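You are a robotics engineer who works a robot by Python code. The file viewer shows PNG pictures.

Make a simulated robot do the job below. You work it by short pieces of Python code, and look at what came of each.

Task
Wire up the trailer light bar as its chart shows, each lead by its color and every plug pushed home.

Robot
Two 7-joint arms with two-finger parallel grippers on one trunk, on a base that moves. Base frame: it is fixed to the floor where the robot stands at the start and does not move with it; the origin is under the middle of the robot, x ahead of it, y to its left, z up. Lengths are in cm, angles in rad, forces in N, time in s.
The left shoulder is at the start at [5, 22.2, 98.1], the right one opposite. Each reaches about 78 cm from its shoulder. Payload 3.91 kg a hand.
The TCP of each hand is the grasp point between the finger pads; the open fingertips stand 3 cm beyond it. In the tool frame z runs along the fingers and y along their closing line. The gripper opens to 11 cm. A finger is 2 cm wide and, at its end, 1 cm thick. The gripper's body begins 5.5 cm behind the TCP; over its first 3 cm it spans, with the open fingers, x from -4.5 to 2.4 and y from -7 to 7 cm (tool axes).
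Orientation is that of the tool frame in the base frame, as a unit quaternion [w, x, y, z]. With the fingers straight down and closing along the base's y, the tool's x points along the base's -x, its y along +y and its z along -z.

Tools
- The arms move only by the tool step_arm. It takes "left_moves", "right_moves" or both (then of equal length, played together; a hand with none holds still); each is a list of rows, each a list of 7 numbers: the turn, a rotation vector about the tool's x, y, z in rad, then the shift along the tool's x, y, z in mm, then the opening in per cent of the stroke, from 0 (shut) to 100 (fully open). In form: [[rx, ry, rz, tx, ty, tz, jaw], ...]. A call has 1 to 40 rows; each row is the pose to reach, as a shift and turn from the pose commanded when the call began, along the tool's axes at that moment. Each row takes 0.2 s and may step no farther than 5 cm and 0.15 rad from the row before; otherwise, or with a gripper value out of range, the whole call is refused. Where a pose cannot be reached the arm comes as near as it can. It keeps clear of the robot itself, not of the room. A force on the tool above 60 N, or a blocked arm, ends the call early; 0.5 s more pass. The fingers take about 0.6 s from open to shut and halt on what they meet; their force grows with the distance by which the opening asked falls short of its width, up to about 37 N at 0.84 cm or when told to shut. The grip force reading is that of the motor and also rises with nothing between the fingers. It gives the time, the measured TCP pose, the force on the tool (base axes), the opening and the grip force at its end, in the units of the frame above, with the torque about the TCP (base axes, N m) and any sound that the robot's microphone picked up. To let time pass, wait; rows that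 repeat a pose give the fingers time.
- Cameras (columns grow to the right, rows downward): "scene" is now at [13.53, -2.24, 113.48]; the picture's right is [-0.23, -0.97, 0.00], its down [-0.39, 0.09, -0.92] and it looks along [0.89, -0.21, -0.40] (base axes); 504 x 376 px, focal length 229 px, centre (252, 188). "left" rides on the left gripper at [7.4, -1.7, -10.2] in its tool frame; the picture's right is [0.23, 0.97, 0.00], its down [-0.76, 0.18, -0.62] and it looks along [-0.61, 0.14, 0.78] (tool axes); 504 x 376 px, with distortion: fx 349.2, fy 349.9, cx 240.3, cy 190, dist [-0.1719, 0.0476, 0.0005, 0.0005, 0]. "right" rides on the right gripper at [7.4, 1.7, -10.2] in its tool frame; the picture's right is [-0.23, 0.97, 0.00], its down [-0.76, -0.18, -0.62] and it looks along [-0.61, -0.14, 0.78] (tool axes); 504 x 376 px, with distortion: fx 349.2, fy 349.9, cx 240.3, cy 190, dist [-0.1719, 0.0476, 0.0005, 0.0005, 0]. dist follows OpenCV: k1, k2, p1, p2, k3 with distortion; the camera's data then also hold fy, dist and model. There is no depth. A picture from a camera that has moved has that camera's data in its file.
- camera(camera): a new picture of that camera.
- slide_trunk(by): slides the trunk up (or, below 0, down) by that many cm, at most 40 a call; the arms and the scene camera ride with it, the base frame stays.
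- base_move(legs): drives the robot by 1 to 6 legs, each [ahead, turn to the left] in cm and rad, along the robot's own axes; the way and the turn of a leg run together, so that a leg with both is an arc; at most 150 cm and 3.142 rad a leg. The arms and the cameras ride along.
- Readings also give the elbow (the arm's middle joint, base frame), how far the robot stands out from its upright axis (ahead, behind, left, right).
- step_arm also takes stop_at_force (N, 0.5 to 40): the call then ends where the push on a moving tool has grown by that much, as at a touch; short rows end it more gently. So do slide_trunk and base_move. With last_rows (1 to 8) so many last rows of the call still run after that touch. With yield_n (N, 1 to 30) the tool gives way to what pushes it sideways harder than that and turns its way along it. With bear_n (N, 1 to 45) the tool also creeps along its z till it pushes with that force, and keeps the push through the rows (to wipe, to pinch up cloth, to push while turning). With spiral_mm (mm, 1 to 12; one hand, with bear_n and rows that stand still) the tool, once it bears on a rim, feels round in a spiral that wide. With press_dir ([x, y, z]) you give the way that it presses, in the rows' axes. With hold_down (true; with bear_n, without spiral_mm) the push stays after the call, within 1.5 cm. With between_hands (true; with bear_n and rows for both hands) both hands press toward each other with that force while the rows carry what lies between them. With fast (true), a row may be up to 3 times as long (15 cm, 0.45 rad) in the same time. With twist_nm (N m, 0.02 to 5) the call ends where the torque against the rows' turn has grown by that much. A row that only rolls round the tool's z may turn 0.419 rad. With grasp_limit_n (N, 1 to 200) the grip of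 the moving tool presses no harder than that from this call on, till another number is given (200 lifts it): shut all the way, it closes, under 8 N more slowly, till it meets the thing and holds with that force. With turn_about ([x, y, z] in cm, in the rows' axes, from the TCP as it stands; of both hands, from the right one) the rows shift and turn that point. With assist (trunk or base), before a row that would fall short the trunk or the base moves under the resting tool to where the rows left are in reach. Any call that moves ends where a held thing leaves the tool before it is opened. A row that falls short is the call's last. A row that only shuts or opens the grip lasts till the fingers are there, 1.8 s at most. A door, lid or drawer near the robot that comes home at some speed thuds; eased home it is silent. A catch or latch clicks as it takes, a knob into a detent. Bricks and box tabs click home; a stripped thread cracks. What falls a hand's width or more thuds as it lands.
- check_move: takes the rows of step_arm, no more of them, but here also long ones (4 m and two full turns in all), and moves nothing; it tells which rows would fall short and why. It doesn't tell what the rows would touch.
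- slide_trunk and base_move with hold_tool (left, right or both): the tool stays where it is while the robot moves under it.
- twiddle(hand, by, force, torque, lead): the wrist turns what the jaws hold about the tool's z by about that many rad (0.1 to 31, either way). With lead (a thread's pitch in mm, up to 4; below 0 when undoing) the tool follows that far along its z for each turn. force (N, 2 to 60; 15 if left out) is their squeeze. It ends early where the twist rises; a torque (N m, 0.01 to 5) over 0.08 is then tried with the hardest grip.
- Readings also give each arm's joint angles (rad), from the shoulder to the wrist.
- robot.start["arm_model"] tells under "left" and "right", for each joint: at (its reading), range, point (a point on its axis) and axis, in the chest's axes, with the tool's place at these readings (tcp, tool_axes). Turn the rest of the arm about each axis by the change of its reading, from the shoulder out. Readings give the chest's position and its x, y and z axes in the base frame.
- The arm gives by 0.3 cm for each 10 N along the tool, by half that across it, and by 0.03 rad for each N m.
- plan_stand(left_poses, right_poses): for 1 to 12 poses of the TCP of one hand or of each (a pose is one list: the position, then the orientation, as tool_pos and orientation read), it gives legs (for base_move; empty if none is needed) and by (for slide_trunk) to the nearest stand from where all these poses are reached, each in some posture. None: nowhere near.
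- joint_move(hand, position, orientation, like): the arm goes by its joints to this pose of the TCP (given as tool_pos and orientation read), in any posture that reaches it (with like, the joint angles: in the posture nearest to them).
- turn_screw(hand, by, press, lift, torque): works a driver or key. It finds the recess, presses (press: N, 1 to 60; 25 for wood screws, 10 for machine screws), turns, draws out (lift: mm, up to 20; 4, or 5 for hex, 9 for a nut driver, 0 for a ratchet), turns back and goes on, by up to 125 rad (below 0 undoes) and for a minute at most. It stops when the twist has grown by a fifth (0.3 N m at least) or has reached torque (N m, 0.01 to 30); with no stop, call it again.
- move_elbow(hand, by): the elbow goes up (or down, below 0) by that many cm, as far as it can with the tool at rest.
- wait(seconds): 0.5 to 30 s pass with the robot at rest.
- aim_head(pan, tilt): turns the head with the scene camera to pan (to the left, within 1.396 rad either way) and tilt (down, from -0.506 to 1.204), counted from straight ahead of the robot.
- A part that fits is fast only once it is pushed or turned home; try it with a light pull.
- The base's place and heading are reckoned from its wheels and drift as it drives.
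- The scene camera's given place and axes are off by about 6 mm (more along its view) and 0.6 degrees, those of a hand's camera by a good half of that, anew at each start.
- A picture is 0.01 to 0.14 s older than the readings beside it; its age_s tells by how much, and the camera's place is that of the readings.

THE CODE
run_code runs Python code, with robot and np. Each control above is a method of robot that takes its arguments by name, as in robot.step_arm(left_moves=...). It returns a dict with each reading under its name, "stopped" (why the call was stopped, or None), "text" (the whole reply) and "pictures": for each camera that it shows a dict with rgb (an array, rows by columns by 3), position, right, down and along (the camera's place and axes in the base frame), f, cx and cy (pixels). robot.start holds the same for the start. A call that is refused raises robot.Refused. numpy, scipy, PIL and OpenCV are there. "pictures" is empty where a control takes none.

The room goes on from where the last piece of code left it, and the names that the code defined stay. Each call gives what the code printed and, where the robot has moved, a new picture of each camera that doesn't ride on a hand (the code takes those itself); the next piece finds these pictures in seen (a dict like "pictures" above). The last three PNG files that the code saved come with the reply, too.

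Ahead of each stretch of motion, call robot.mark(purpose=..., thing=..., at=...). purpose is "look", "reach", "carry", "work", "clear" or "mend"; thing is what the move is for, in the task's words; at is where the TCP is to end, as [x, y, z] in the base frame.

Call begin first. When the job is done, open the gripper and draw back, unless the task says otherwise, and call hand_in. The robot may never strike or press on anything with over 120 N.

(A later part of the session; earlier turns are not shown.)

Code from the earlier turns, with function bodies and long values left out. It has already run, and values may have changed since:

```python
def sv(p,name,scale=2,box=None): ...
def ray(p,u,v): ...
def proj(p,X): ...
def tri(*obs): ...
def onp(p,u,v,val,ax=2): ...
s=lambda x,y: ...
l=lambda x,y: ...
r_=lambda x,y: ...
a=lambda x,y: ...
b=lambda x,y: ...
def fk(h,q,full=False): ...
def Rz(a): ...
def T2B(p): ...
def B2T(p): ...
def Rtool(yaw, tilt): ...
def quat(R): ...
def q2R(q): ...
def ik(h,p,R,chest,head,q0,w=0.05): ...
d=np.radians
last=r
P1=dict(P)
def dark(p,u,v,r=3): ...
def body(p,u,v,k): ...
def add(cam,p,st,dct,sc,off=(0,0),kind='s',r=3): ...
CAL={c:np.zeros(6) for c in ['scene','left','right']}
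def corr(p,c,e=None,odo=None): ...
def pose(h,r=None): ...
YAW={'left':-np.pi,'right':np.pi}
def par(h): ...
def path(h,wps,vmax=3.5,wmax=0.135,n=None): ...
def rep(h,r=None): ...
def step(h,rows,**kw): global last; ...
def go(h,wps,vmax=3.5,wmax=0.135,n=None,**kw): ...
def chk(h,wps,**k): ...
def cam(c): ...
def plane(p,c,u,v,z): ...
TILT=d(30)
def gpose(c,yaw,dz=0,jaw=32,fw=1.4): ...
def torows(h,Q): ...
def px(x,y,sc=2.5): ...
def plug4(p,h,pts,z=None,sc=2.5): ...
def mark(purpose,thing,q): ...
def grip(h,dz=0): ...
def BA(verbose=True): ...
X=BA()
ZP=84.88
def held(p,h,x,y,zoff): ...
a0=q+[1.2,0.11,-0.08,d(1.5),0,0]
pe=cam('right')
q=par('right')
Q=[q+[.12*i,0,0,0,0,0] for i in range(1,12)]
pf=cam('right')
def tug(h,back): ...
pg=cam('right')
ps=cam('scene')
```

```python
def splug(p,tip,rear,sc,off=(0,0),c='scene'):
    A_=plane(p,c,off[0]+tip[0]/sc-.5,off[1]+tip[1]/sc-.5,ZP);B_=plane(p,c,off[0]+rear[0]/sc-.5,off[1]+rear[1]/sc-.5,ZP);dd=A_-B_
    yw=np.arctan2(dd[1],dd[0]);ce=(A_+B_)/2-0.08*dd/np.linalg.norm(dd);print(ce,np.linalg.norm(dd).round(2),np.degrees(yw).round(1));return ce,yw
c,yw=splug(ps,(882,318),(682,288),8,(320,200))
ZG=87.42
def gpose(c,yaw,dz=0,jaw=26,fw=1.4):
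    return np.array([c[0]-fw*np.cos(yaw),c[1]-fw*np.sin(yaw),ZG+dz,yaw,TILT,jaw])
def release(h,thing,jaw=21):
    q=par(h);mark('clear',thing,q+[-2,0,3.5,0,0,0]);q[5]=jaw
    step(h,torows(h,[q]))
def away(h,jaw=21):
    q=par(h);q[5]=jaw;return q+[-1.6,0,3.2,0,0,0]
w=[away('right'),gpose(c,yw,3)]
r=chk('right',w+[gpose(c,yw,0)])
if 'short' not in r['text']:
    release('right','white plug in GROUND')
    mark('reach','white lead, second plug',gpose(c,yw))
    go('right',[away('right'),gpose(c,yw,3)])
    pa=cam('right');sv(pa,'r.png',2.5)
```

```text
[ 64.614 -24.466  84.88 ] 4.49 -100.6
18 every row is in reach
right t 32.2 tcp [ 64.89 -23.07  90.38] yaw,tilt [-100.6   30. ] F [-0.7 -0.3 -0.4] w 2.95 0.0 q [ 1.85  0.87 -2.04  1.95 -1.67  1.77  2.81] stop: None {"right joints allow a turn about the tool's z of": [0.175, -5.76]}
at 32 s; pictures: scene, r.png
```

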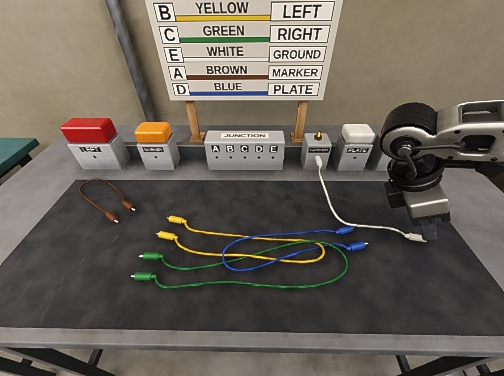

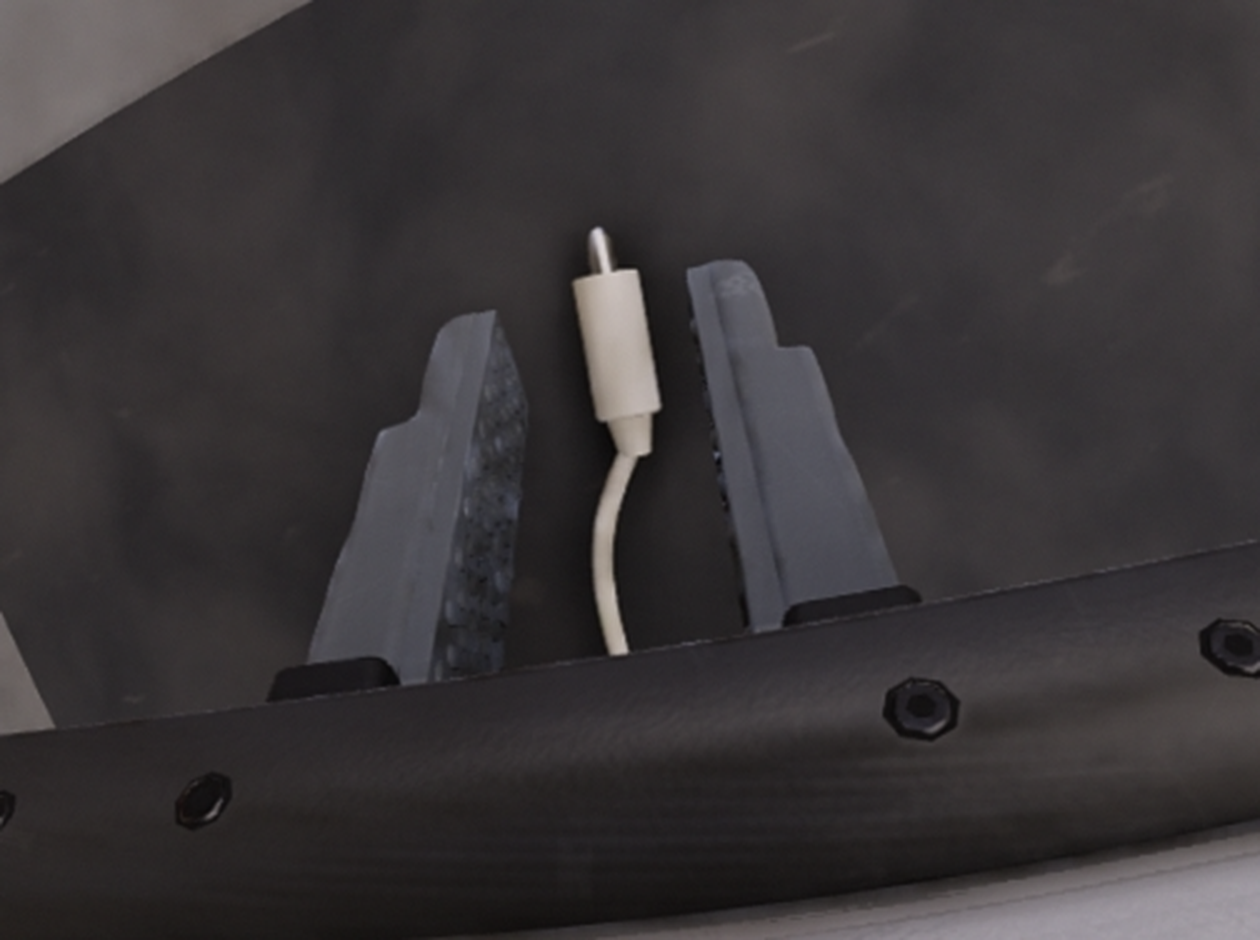

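```python
CAL['right'][:3]+=-0.18*np.array([.97,-.18,-.14])
c,yw=plug4(pa,'right',[(572,279),(638,268),(662,409),(597,421)])
ZGR={}
def pick(h,c,yw,jaw=25):
    yw=YAW[h]+(yw-YAW[h]+np.pi)%(2*np.pi)-np.pi
    go(h,[gpose(c,yw,0,jaw)],n=6,stop_at_force=5)
    if last['stopped'] and par(h)[2]>ZG+0.15: return False
    grip(h);ZGR[h]=par(h)[2]
    return 1.0<last[h+'_grip_width']<1.3
def stand(h,s): return np.array([80.9,X[s][1],ZGR[h]+3.45,d(0.6) if h=='right' else 0,TILT,0])
if pick('right',c,yw):
    q=par('right');tg=stand('right','E');mark('carry','white plug to E',tg+[2.5,0,0,0,0,0])
    go('right',[q+[0.6,0.8,3,.06,0,0],[70,-9,93,d(-40),TILT,0],tg+[-3,-.5,.3,-.04,0,0],tg],vmax=2.8)
    pd_=cam('right');sv(pd_,'r.png',5,(120,10,340,190))
```

```text
centre [ 64.824 -24.558  84.88 ] len 2.87 yaw -102.1 dia 1.34
right t 34.0 tcp [ 65.09 -23.26  87.46] yaw,tilt [-102.1   30.2] F [ 0.7  0.1 -0.8] w 2.95 0.0 q [ 1.78  0.85 -2.05  1.91 -1.7   1.72  2.84] stop: None {"right joints allow a turn about the tool's z of": [0.175, -5.76]}
right t 34.6 tcp [ 65.11 -23.26  87.48] yaw,tilt [-102.    30.3] F [0.4 0.1 0.8] w 1.14 37.1 q [ 1.78  0.85 -2.05  1.91 -1.7   1.72  2.84] stop: None {"right joints allow a turn about the tool's z of": [0.175, -5.76]}
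right t 38.7 tcp [81.09  2.93 90.98] yaw,tilt [ 0.4 30.1] F [-0.4  0.4 -0.2] w 1.14 37.2 q [ 1.76  0.31 -1.92  1.54 -1.91  1.13  1.37] stop: None {"right joints allow a turn about the tool's z of": [1.745, -4.363]}
at 39 s; pictures: scene, r.png
```

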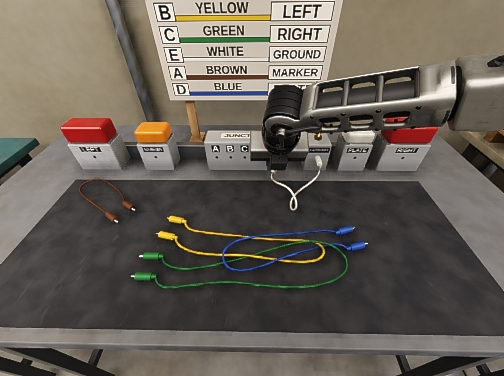

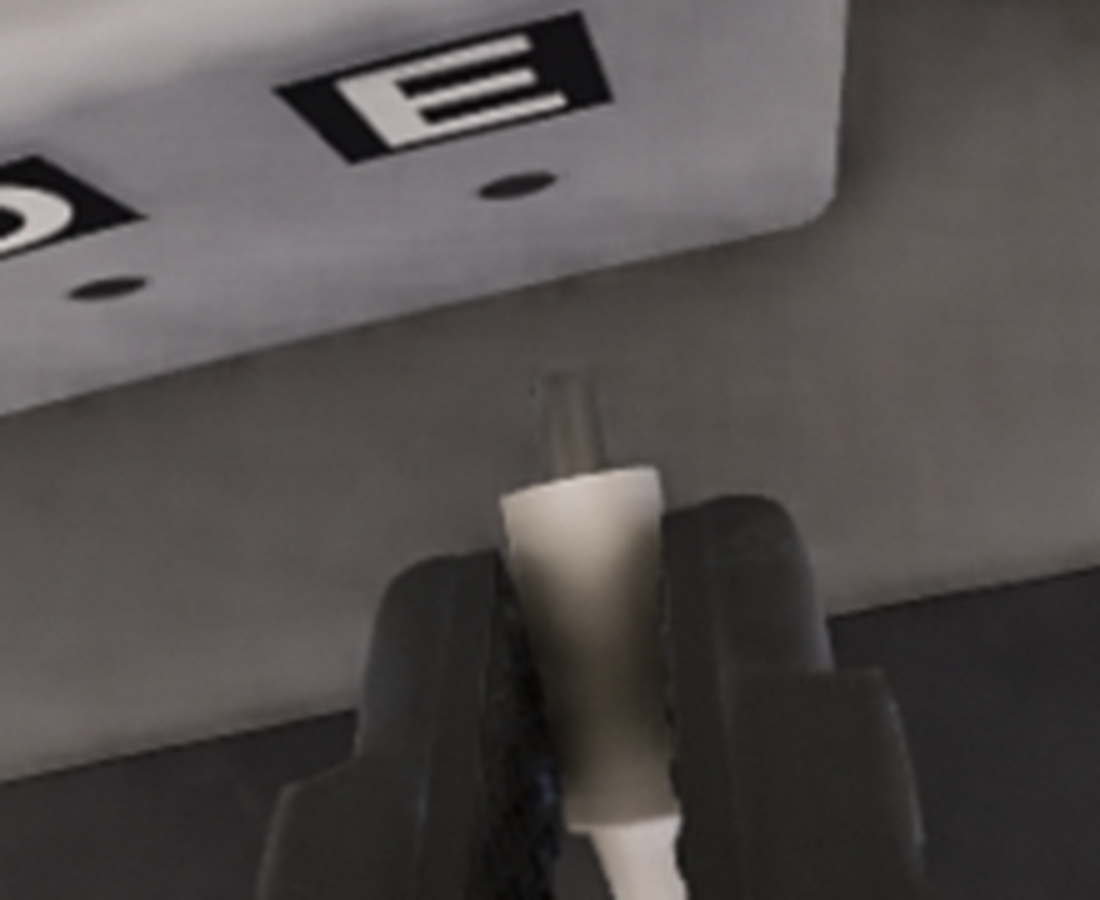

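```python
def cz(x,y): return 120+x/5-.5,10+y/5-.5
ZS=88.32
def insert(h,thing,hole,fl,frr,dry=False,dz=0):
    q=par(h);zpl=q[2]-(ZGR[h]-ZP)
    H=plane(pd_,h,*cz(*hole),ZS);F=(plane(pd_,h,*cz(*fl),zpl)+plane(pd_,h,*cz(*frr),zpl))/2
    print('hole',H,'front',F)
    gap=H[0]-F[0];dyaw=(d(0.6) if h=='right' else 0)-q[3]
    a0=q+[gap-1.25,H[1]-F[1]-2.85*dyaw,ZS-zpl+dz,dyaw,0,0];a0[4]=TILT
    print('corr',a0-q)
    if dry: return
    mark('work',thing,a0+[1.25,0,0,0,0,0])
    Q=[q+(a0-q)*t for t in (.25,.65,1)]+[a0+[x,0,0,0,0,0] for x in np.linspace(0,2.1,13)[1:]]
    step(h,torows(h,Q),stop_at_force=27);rep(h)
    ok='snap' in str(last.get('heard'));print('moved',par(h)[0]-q[0],'gap',gap)
    if ok:
        tug(h,(Q[-1][0]-par(h)[0]+0.25) if not last['stopped'] else 0.2)
    sv(cam(h),'in.png',4,(120,10,340,190))
    return ok
insert('right','white plug into E',(517,186),(501,497),(659,467))
```

```text
hole [86.396  2.81  88.32 ] front [83.854  2.764 88.38 ]
corr [ 1.292  0.035 -0.06   0.004 -0.001  0.   ]
right t 41.9 tcp [83.58  2.95 91.05] yaw,tilt [ 0.7 29.1] F [-18.6  -3.7   4.8] w 1.14 37.4 q [ 1.73  0.27 -1.9   1.38 -1.86  1.12  1.24] stop: None {"right joints allow a turn about the tool's z of": [2.269, -4.189], 'heard': 'snap'}
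moved 2.494395994026746 gap 2.541675646393486
right t 43.1 tcp [83.39  2.89 90.94] yaw,tilt [ 1.  30.6] F [8.6 0.5 1.9] w 1.14 37.2 q [ 1.73  0.29 -1.9   1.43 -1.9   1.1   1.28] stop: None {'left_mean force': [0.05, -0.02, 0.08], 'right_mean force': [6.11, -1.19, 0.24], "right joints allow a turn about the tool's z of": [1.745, -4.189]}
at 43 s; pictures: scene, in.png
```

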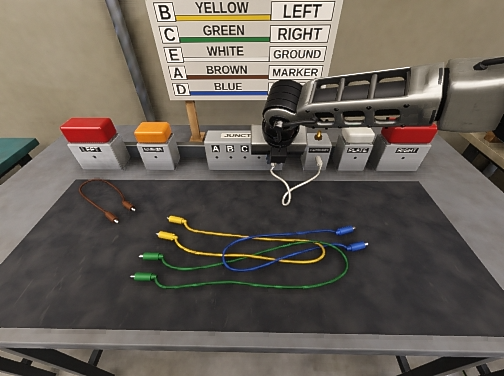

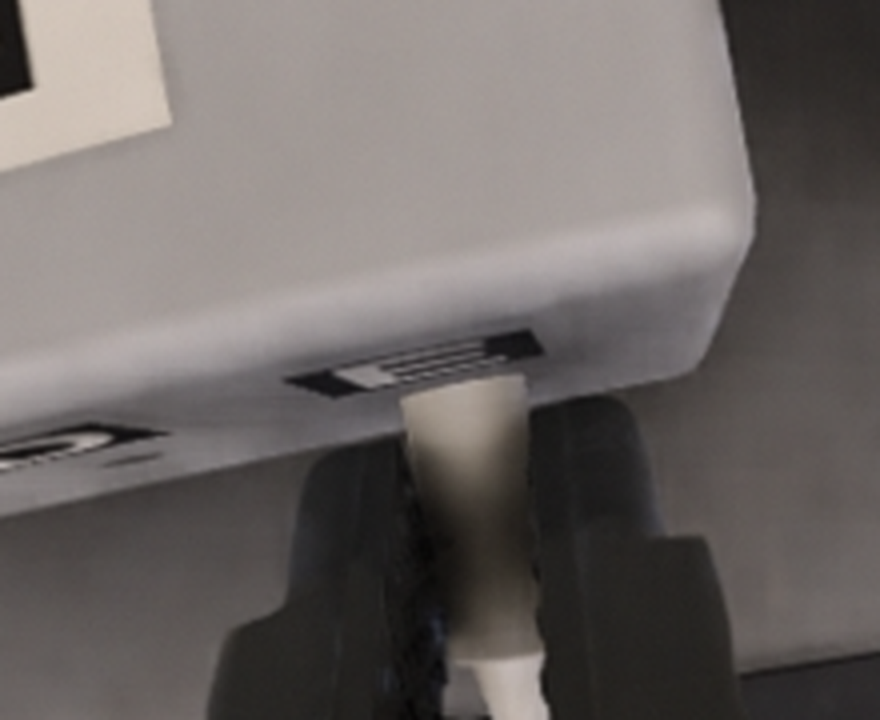

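```python
import inspect
ps=cam('scene');sv(ps,'s.png',8,(300,200,430,280))
c,yw=splug(ps,(356,228),(336,232.5),1)
w=[away('right'),gpose(c,yw,3)]
r=chk('right',w+[gpose(c,yw,0)])
if 'short' not in r['text']:
    release('right','white plug in E')
    mark('reach','blue lead, first plug',gpose(c,yw))
    go('right',[away('right'),gpose(c,yw,3)])
    pa=cam('right');sv(pa,'r.png',2.5)
```

```text
[ 66.264 -11.025  84.88 ] 4.48 -75.0
15 every row is in reach
right t 47.6 tcp [65.83 -9.57 90.59] yaw,tilt [-74.8  30.2] F [-0.   0.4  0.1] w 2.96 0.0 q [ 1.81  0.49 -1.95  1.95 -1.66  1.74  2.74] stop: None {"right joints allow a turn about the tool's z of": [0.175, -5.585]}
at 48 s; pictures: scene, s.png, r.png
```

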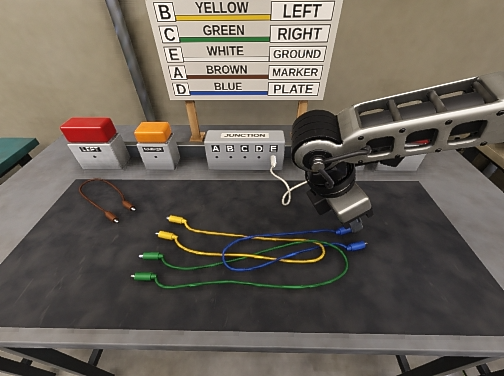

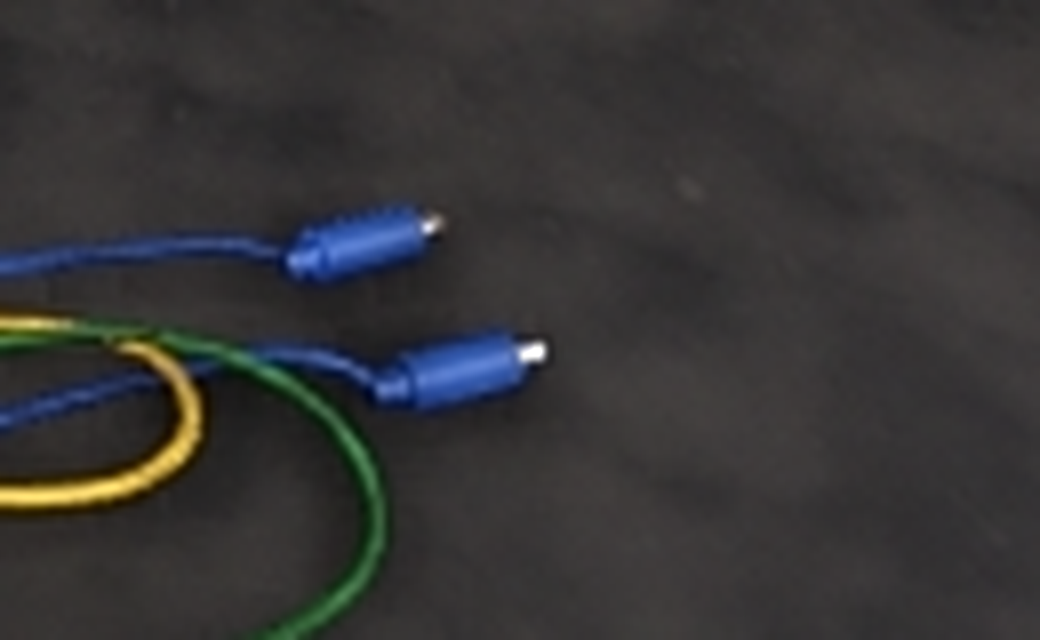

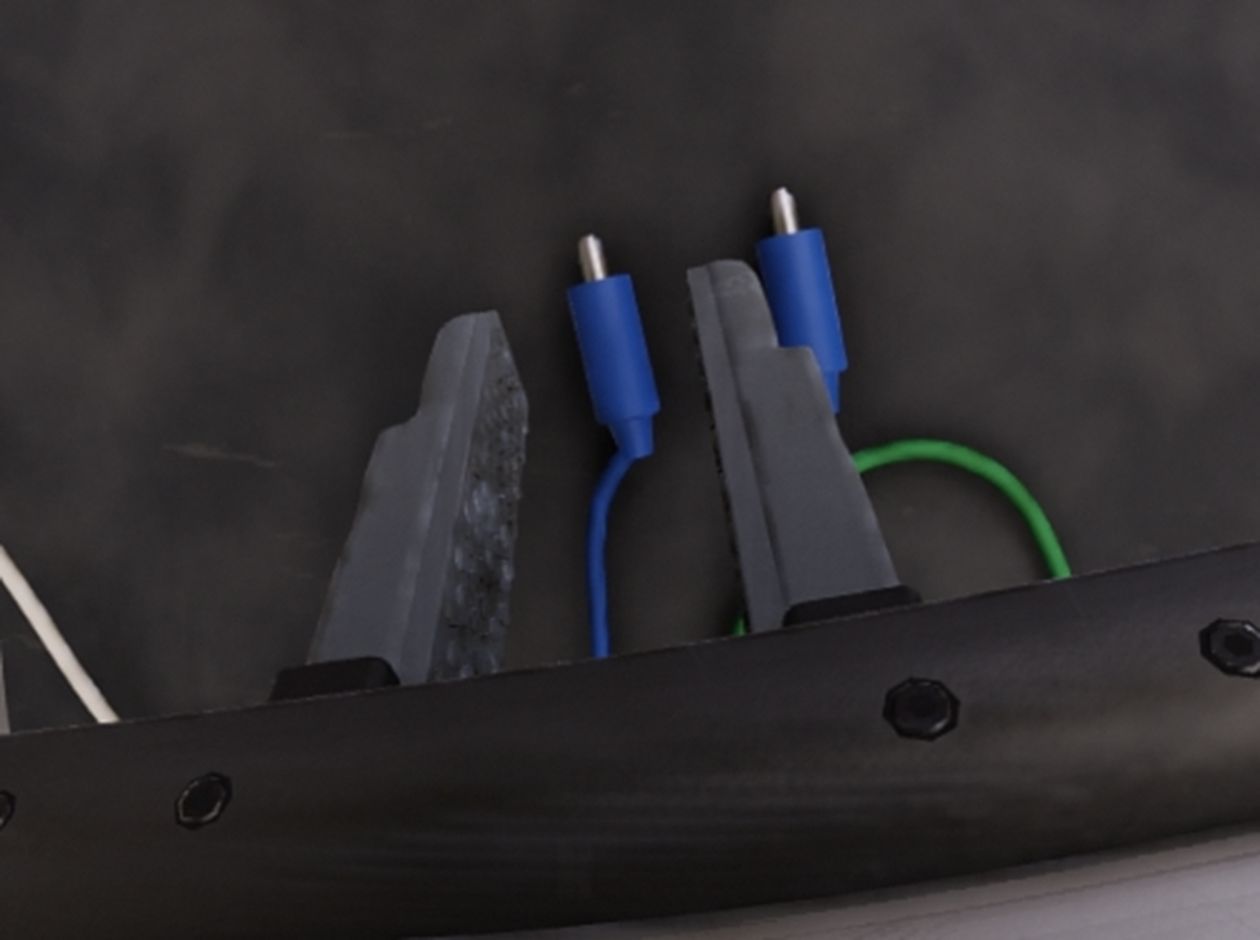

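```python
_tug=tug
def tug(h,back): _tug(h,max(back-0.1,0.15))
c,yw=plug4(pa,'right',[(566,289),(631,274),(661,409),(597,423)])
def carry(h,s,thing,mid,vmax=2.8,**kw):
    global pd_
    q=par(h);tg=stand(h,s);mark('carry',thing,tg+[2.5,0,0,0,0,0])
    m=np.array(mid[0] if mid else tg,float);up=q+(m-q)*0.07;up[2]=q[2]+2.8
    go(h,[up]+mid+[tg+[-3,0,.3,0,0,0],tg],vmax=vmax,**kw)
    pd_=cam(h);sv(pd_,'r.png',5,(120,10,340,190))
if pick('right',c,yw):
    carry('right','D','blue plug to D',[[70,2,92,d(-28),TILT,0]])
```

```text
centre [ 66.457 -10.821  84.88 ] len 2.8 yaw -73.5 dia 1.36
right t 49.5 tcp [66.16 -9.57 87.52] yaw,tilt [-73.9  30.2] F [-0.   0.1  0.6] w 2.63 0.0 q [ 1.75  0.47 -1.99  1.92 -1.74  1.69  2.74] stop: None {"right joints allow a turn about the tool's z of": [0.175, -5.76]}
right t 50.3 tcp [66.16 -9.56 87.54] yaw,tilt [-74.1  29.8] F [ 0.9 -0.6  0.2] w 1.15 37.3 q [ 1.75  0.48 -1.98  1.93 -1.74  1.69  2.74] stop: None {"right joints allow a turn about the tool's z of": [0.175, -5.76]}
right t 53.5 tcp [80.76  6.38 90.92] yaw,tilt [ 0.9 30.2] F [ 0.4  0.2 -0.2] w 1.15 36.9 q [ 1.74  0.21 -1.9   1.47 -1.91  1.16  1.39] stop: None {"right joints allow a turn about the tool's z of": [2.094, -4.363]}
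at 53 s; pictures: scene, r.png
```

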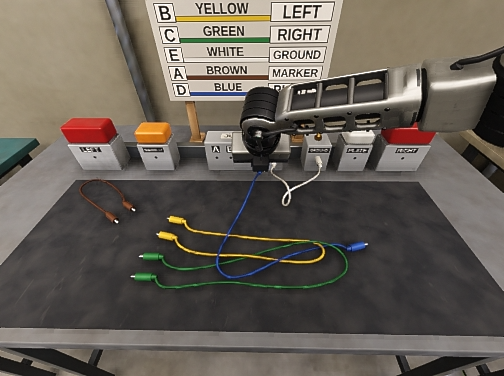

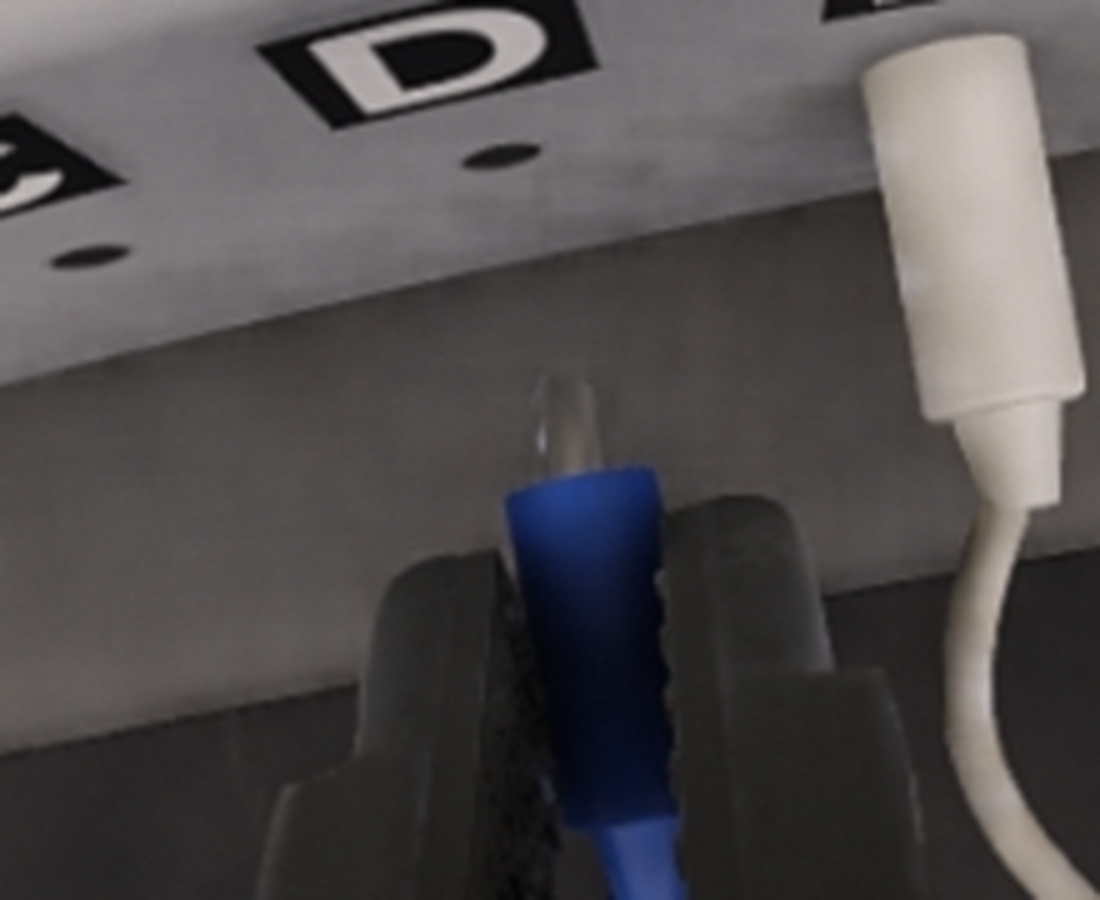

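```python
def nxt(h,done,thing,c,yw,mid=[]):
    global pa
    r=chk(h,[away(h)]+mid+[gpose(c,yw,3),gpose(c,yw,0)])
    if 'short' not in r['text']:
        release(h,done)
        mark('reach',thing,gpose(c,yw))
        go(h,[away(h)]+mid+[gpose(c,yw,3)])
        pa=cam(h);sv(pa,'r.png',2.5)
if insert('right','blue plug into D',(502,156),(504,498),(657,467),dz=0.02) and B2T(last['right_mean force'])[0]>1:
    ps=cam('scene');c,yw=splug(ps,(548,351),(374,392),8,(300,200))
    nxt('right','blue plug in D','blue lead, second plug',c+[.15,.1,0],yw)
```

```text
hole [86.344  6.504 88.32 ] front [83.581  6.377 88.26 ]
corr [ 1.513  0.141  0.08  -0.005 -0.003  0.   ]
right t 56.8 tcp [83.62  6.5  91.08] yaw,tilt [ 0.5 29. ] F [-20.8  -4.7   3.2] w 1.15 36.8 q [ 1.71  0.16 -1.87  1.29 -1.85  1.15  1.25] stop: None {"right joints allow a turn about the tool's z of": [2.269, -4.189], 'heard': 'snap'}
moved 2.861976056006796 gap 2.7632658251091016
right t 58.0 tcp [83.57  6.49 91.03] yaw,tilt [ 0.5 29.9] F [ 0.1 -2.4  2.7] w 1.15 37.2 q [ 1.71  0.17 -1.88  1.32 -1.88  1.14  1.29] stop: None {'left_mean force': [-0.19, -0.06, -0.1], 'right_mean force': [-1.06, -1.69, 1.46], "right joints allow a turn about the tool's z of": [1.745, -4.189]}
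at 58 s; pictures: scene, in.png
```

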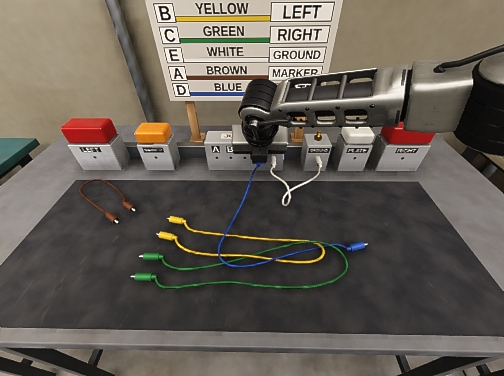

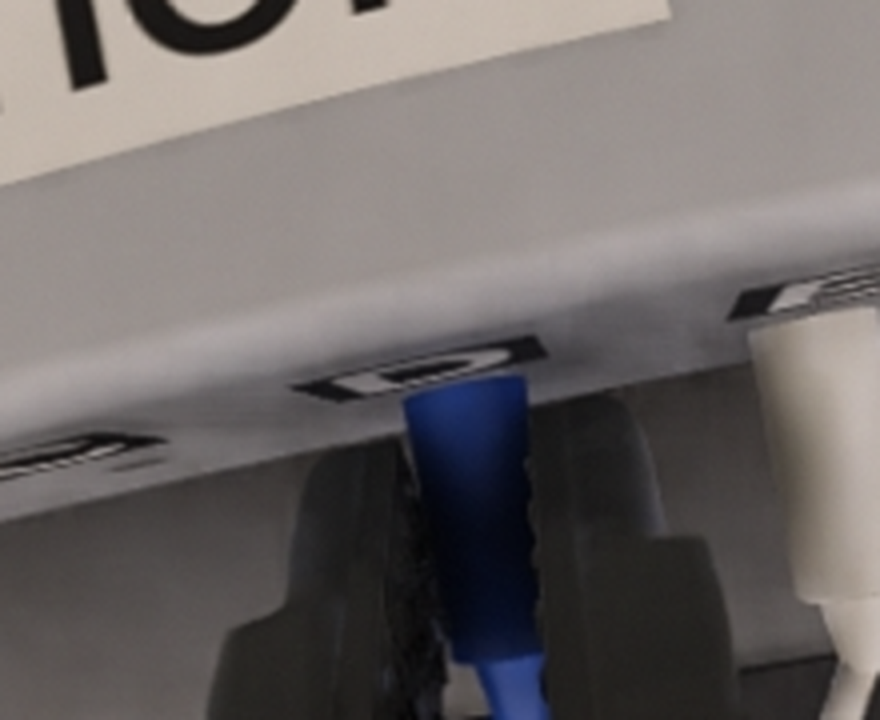

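```python
def tug(h,back=None): _tug(h,max(-B2T(last[h+'_wrist_force'])[0],0)/24+0.24)
q=par('right');step('right',torows('right',[q-[.2,0,0,0,0,0]]*3));rep('right')
if B2T(last['right_mean force'])[0]>1:
    ps=cam('scene');c,yw=splug(ps,(548,351),(374,392),8,(300,200))
    nxt('right','blue plug in D','blue lead, second plug',c+[.15,.1,0],yw)
```

```text
right t 58.7 tcp [83.48  6.39 91.13] yaw,tilt [ 0.4 30.4] F [ 3.3 -2.8  1.9] w 1.15 37.2 q [ 1.71  0.17 -1.88  1.33 -1.88  1.14  1.3 ] stop: None {'left_mean force': [0.12, -0.08, -0.55], 'right_mean force': [2.9, -2.98, 1.61], "right joints allow a turn about the tool's z of": [1.745, -4.189]}
[ 62.553 -12.241  84.88 ] 4.63 -75.3
15 every row is in reach
right t 63.2 tcp [ 62.02 -10.73  90.35] yaw,tilt [-75.3  29.8] F [0.1 0.4 0. ] w 2.94 0.1 q [ 1.8   0.55 -1.95  2.1  -1.67  1.76  2.85] stop: None {"right joints allow a turn about the tool's z of": [0.175, -5.76]}
at 63 s; pictures: scene, r.png
```

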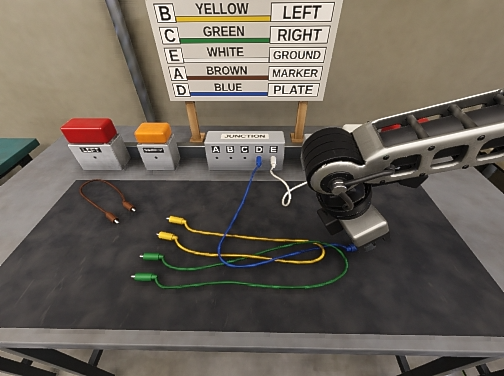

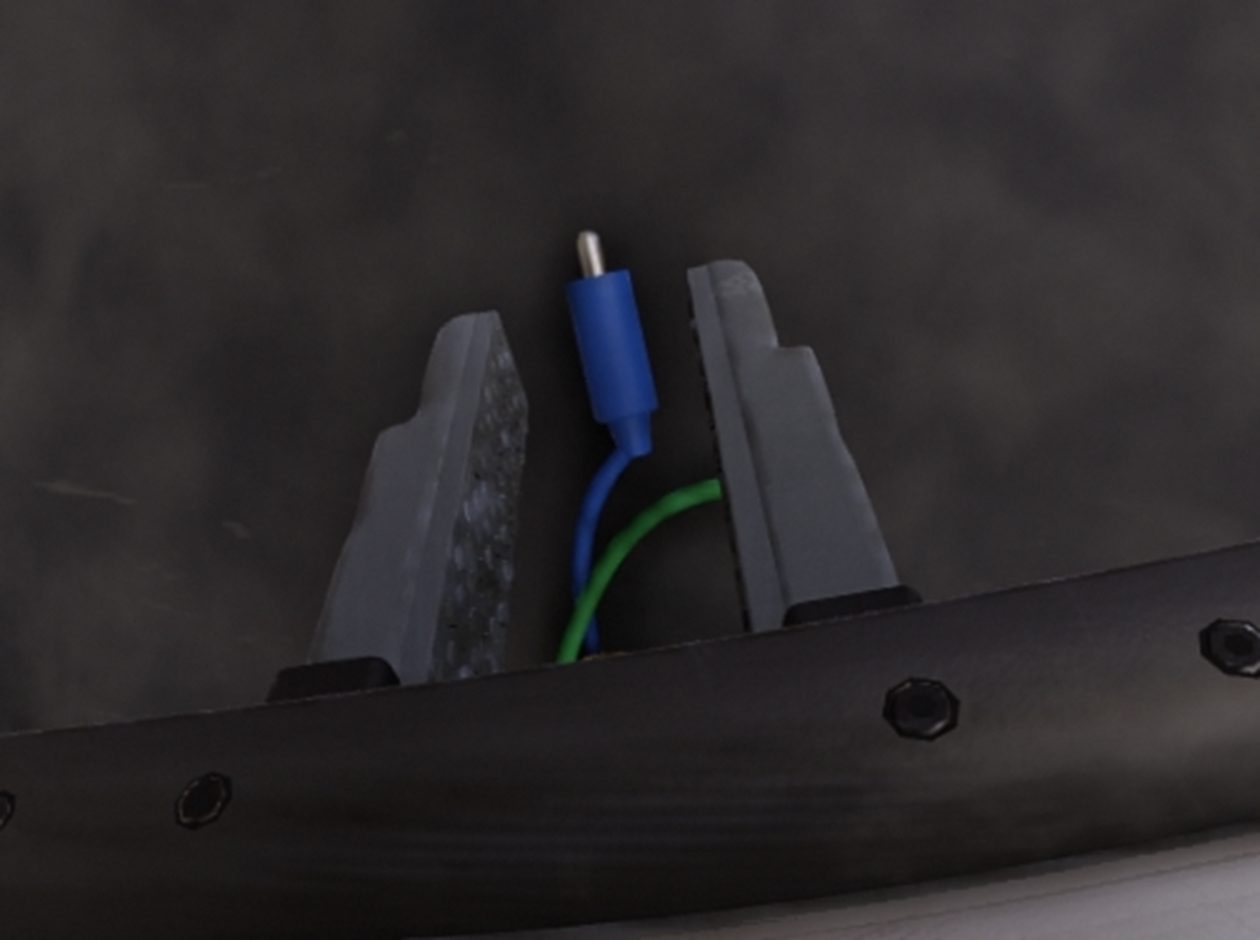

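```python
ZS=88.36
c,yw=plug4(pa,'right',[(564,285),(628,269),(658,407),(594,422)])
if pick('right',c,yw):
    carry('right','PLATE','blue plug to PLATE',[[69,-17,91.3,d(-32),TILT,0]],vmax=2.4)
```

```text
centre [ 62.693 -12.059  84.88 ] len 2.82 yaw -74.5 dia 1.32
right t 65.2 tcp [ 62.47 -10.77  87.41] yaw,tilt [-74.8  30.1] F [-0.1 -0.2  0.4] w 2.65 0.1 q [ 1.74  0.53 -1.99  2.08 -1.76  1.71  2.86] stop: None {"right joints allow a turn about the tool's z of": [0.175, -5.76]}
right t 65.8 tcp [ 62.49 -10.76  87.43] yaw,tilt [-74.9  30. ] F [ 0.1 -0.2  0.4] w 1.16 37.1 q [ 1.74  0.53 -1.99  2.08 -1.75  1.71  2.86] stop: None {"right joints allow a turn about the tool's z of": [0.175, -5.76]}
right t 69.2 tcp [ 80.9  -17.77  90.72] yaw,tilt [ 0.8 30.1] F [-0.7 -0.5 -0.1] w 1.16 36.8 q [ 1.86  0.87 -2.07  1.73 -1.87  0.95  1.  ] stop: None {"right joints allow a turn about the tool's z of": [2.094, -4.014]}
at 69 s; pictures: scene, r.png
```

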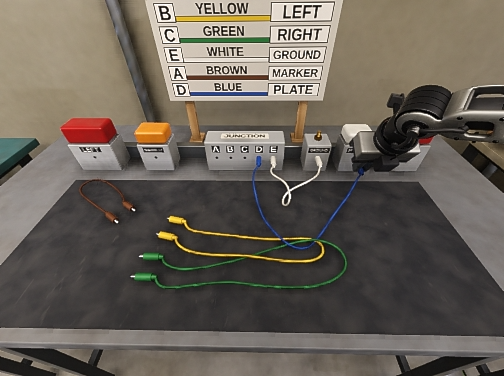

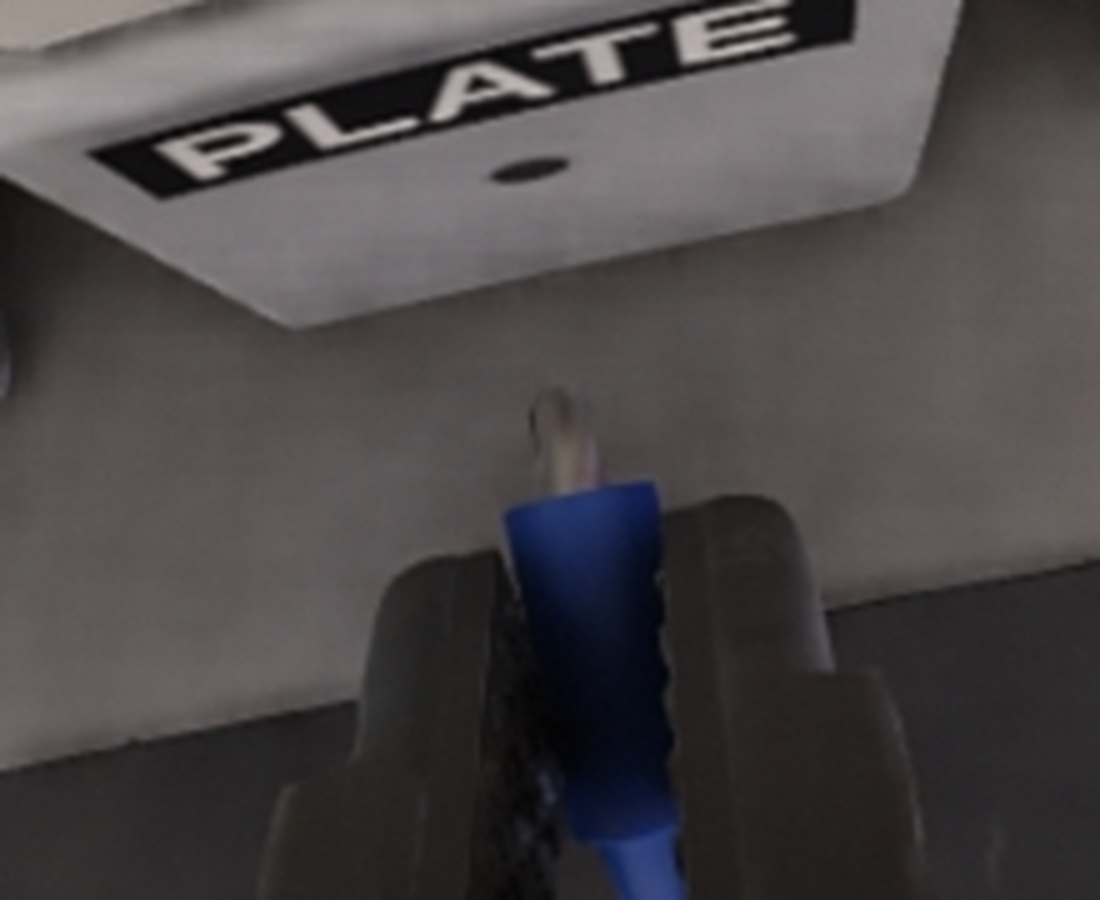

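```python
if insert('right','blue plug into PLATE',(530,170),(503,514),(656,481)) and B2T(last['right_mean force'])[0]>1:
    ps=cam('scene');c,yw=splug(P1['scene'],(416,769),(491,768),3)
    nxt('right','blue plug in PLATE','green lead, first plug',c+[.15,.1,0],yw,mid=[[70,2,95,d(42),TILT,24]])
```

```text
hole [ 86.345 -17.938  88.36 ] front [ 83.642 -17.813  88.17 ]
corr [ 1.453 -0.115  0.19  -0.003 -0.001  0.   ]
right t 72.5 tcp [ 83.68 -18.1   91.2 ] yaw,tilt [ 0.9 28.8] F [-17.    3.    0.1] w 1.16 37.0 q [ 1.83  0.8  -2.03  1.57 -1.78  0.94  0.88] stop: None {"right joints allow a turn about the tool's z of": [2.094, -3.84], 'heard': 'snap'}
moved 2.782066649650119 gap 2.7026803540745306
right t 73.5 tcp [ 83.75 -17.95  91.09] yaw,tilt [ 0.7 30. ] F [ 3.1  3.7 -1.1] w 1.16 37.7 q [ 1.83  0.81 -2.04  1.6  -1.82  0.93  0.92] stop: None {'left_mean force': [-0.29, -0.07, -0.39], 'right_mean force': [1.57, 2.82, -1.07], "right joints allow a turn about the tool's z of": [2.094, -3.84]}
at 74 s; pictures: scene, in.png
```

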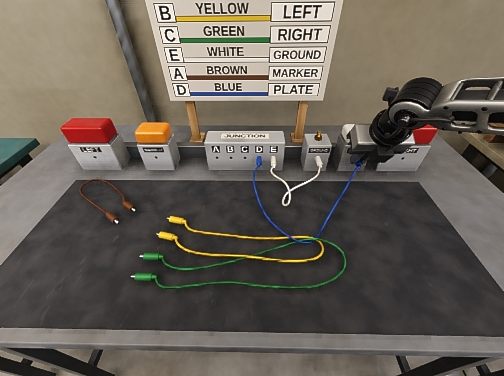

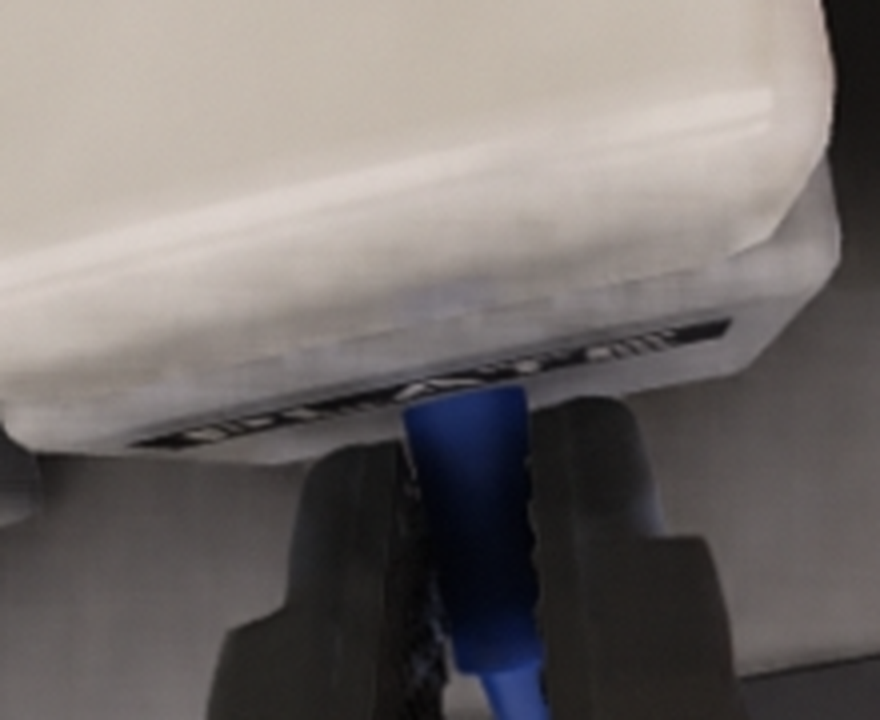

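```python
def tug(h,back=None): _tug(h,max(-B2T(last[h+'_wrist_force'])[0],0)/24+0.3)
c,yw=splug(P1['scene'],(416,769),(491,768),3)
nxt('right','blue plug in PLATE','green lead, first plug',c+[.15,.1,0],yw,mid=[[70,2,95,d(42),TILT,24]])
```

```text
[59.956 26.137 84.88 ] 4.58 91.5
19 every row is in reach
right t 78.7 tcp [60.27 25.11 90.55] yaw,tilt [91.5 30. ] F [-0.4  0.6  0. ] w 2.66 0.1 q [ 1.67 -0.01 -1.77  1.62 -1.49  0.84  0.04] stop: None {"right joints allow a turn about the tool's z of": [3.84, -2.967]}
at 79 s; pictures: scene, r.png
```

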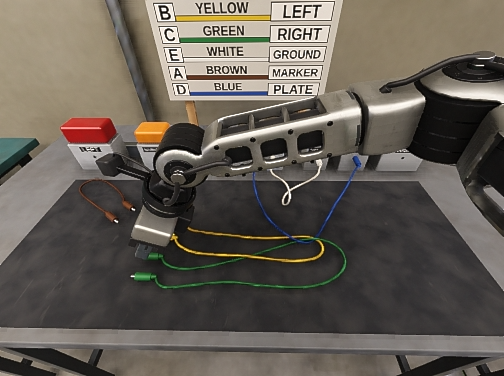

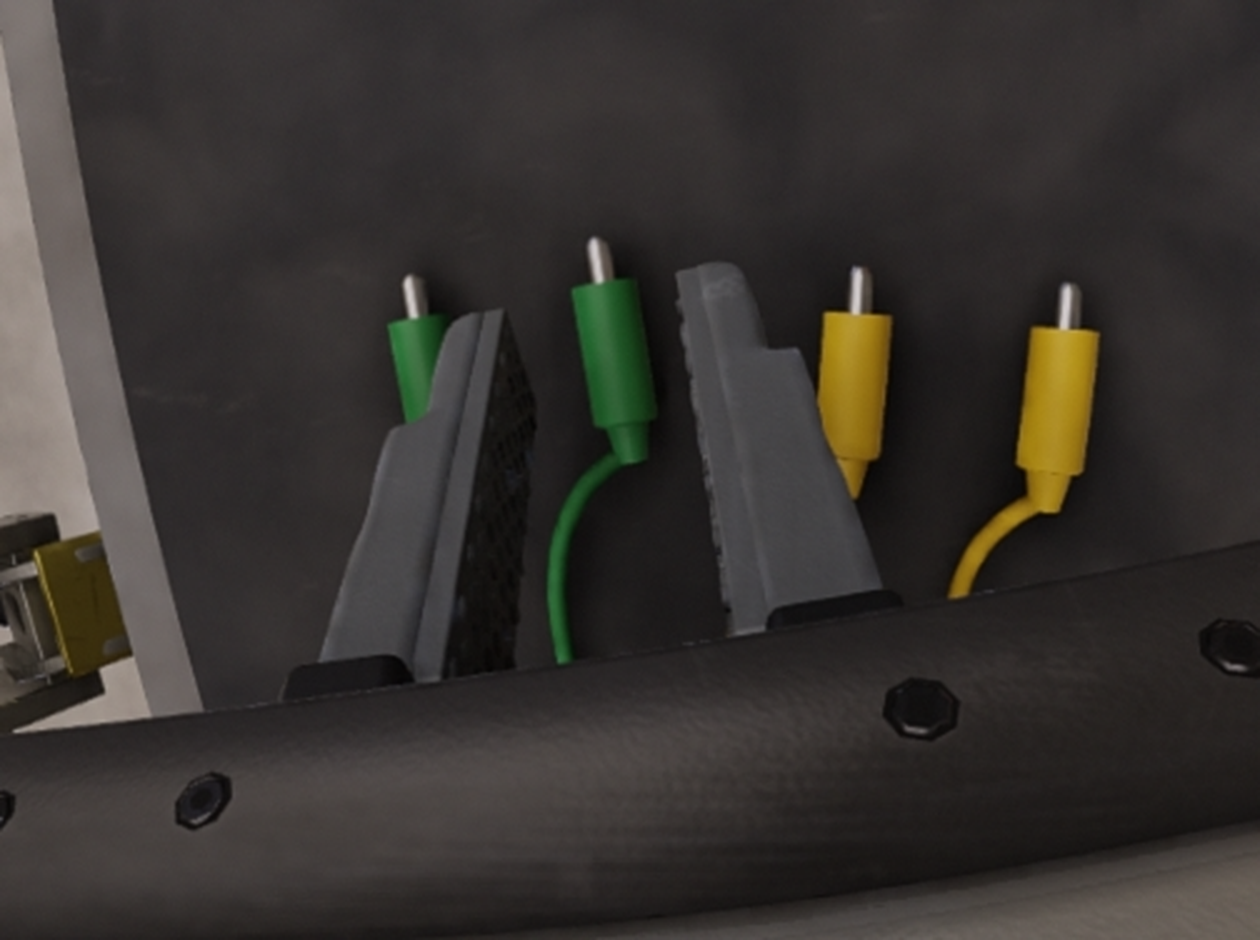

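```python
c,yw=plug4(pa,'right',[(571,288),(636,277),(657,417),(594,429)])
print('yellow');plug4(pa,'right',[(1031,326),(1100,331),(1082,473),(1016,466)])
if pick('right',c,yw,jaw=24):
    carry('right','C','green plug to C',[[67,15,91.8,d(42),TILT,0]],vmax=2.6)
```

```text
centre [60.021 26.262 84.88 ] len 2.87 yaw 88.9 dia 1.33
yellow
centre [68.697 23.907 84.88 ] len 2.84 yaw 76.9 dia 1.43
right t 80.5 tcp [59.95 24.88 87.3 ] yaw,tilt [89.  29.9] F [-0.2  0.1 -0.4] w 2.66 0.1 q [ 1.63 -0.02 -1.84  1.64 -1.6   0.78  0.14] stop: None {"right joints allow a turn about the tool's z of": [2.793, -3.142]}
right t 81.1 tcp [59.95 24.85 87.3 ] yaw,tilt [88.5 29.9] F [-0.4 -0.6 -0.4] w 1.15 36.9 q [ 1.64 -0.02 -1.84  1.64 -1.61  0.78  0.16] stop: None {"right joints allow a turn about the tool's z of": [2.793, -3.142]}
right t 84.8 tcp [80.96  9.96 90.55] yaw,tilt [ 0.9 30. ] F [ 0.8  0.5 -0.3] w 1.15 36.5 q [ 1.75  0.08 -1.94  1.35 -1.85  1.13  1.4 ] stop: None {"right joints allow a turn about the tool's z of": [2.094, -4.363]}
at 85 s; pictures: scene, r.png
```

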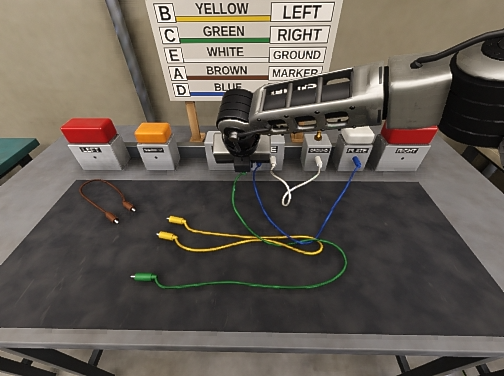

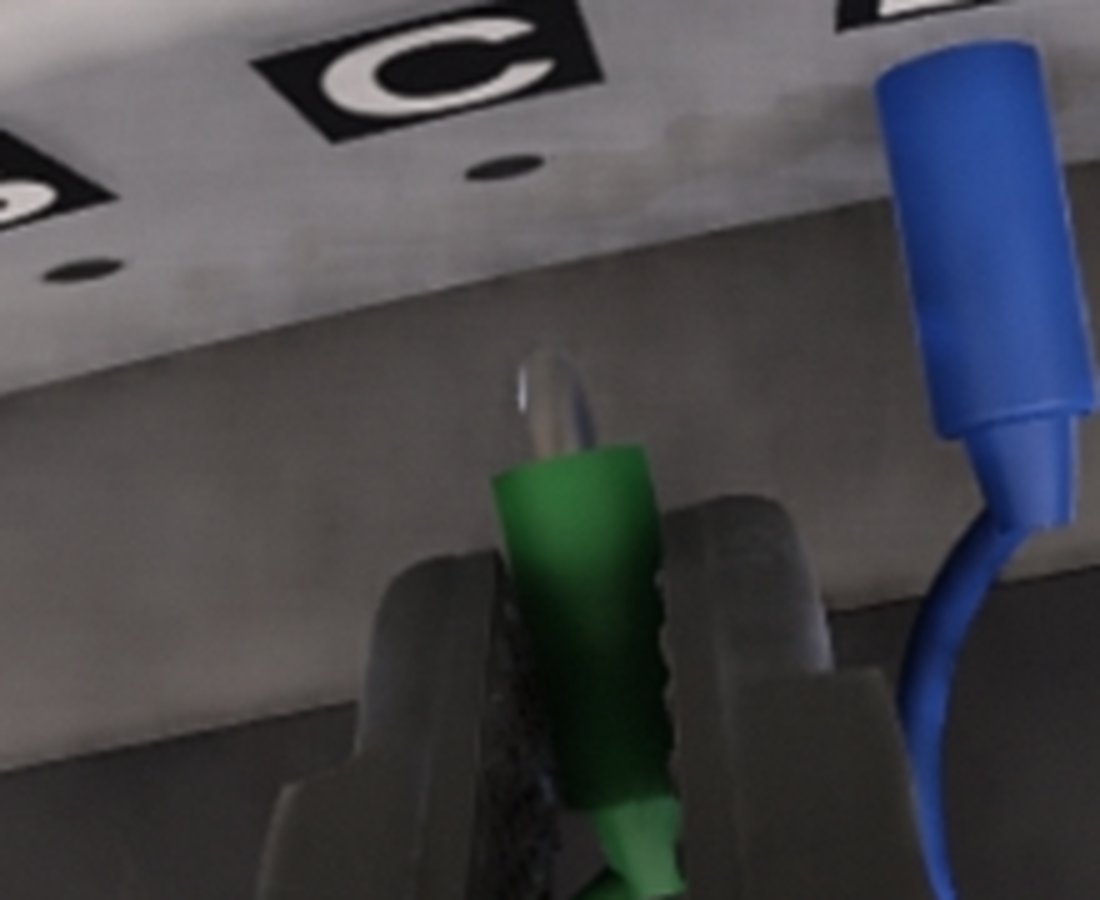

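```python
if insert('right','green plug into C',(505,167),(488,477),(642,445)) and B2T(last['right_mean force'])[0]>0.7:
    c,yw=splug(P1['scene'],(392,828),(470,829),3)
    nxt('right','green plug in C','green lead, second plug',c+[.05,.1,0],yw-d(2))
```

```text
hole [86.437 10.079 88.36 ] front [84.042 10.075 88.13 ]
corr [ 1.144  0.019  0.23  -0.005  0.001  0.   ]
right t 88.0 tcp [83.49 10.07 91.08] yaw,tilt [ 0.4 29. ] F [-16.9  -4.6   2. ] w 1.15 36.7 q [ 1.72  0.04 -1.91  1.19 -1.79  1.13  1.27] stop: None {"right joints allow a turn about the tool's z of": [1.745, -4.189], 'heard': 'snap'}
moved 2.532378698394936 gap 2.394405151239198
right t 89.0 tcp [83.28  9.97 90.91] yaw,tilt [ 0.7 30. ] F [ 2.8  0.5 -0.3] w 1.15 37.1 q [ 1.73  0.05 -1.92  1.23 -1.82  1.12  1.31] stop: None {'left_mean force': [-0.19, 0.13, 0.37], 'right_mean force': [2.24, -0.08, -1.08], "right joints allow a turn about the tool's z of": [1.745, -4.189]}
[56.136 26.132 84.88 ] 4.49 89.9
16 every row is in reach
right t 93.2 tcp [56.11 24.86 90.35] yaw,tilt [88.2 30. ] F [ 0.1 -0.1  0.3] w 2.66 0.1 q [ 1.72 -0.02 -1.81  1.78 -1.64  0.8   0.34] stop: None {"right joints allow a turn about the tool's z of": [2.618, -3.316]}
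at 93 s; pictures: scene, in.png, r.png
```

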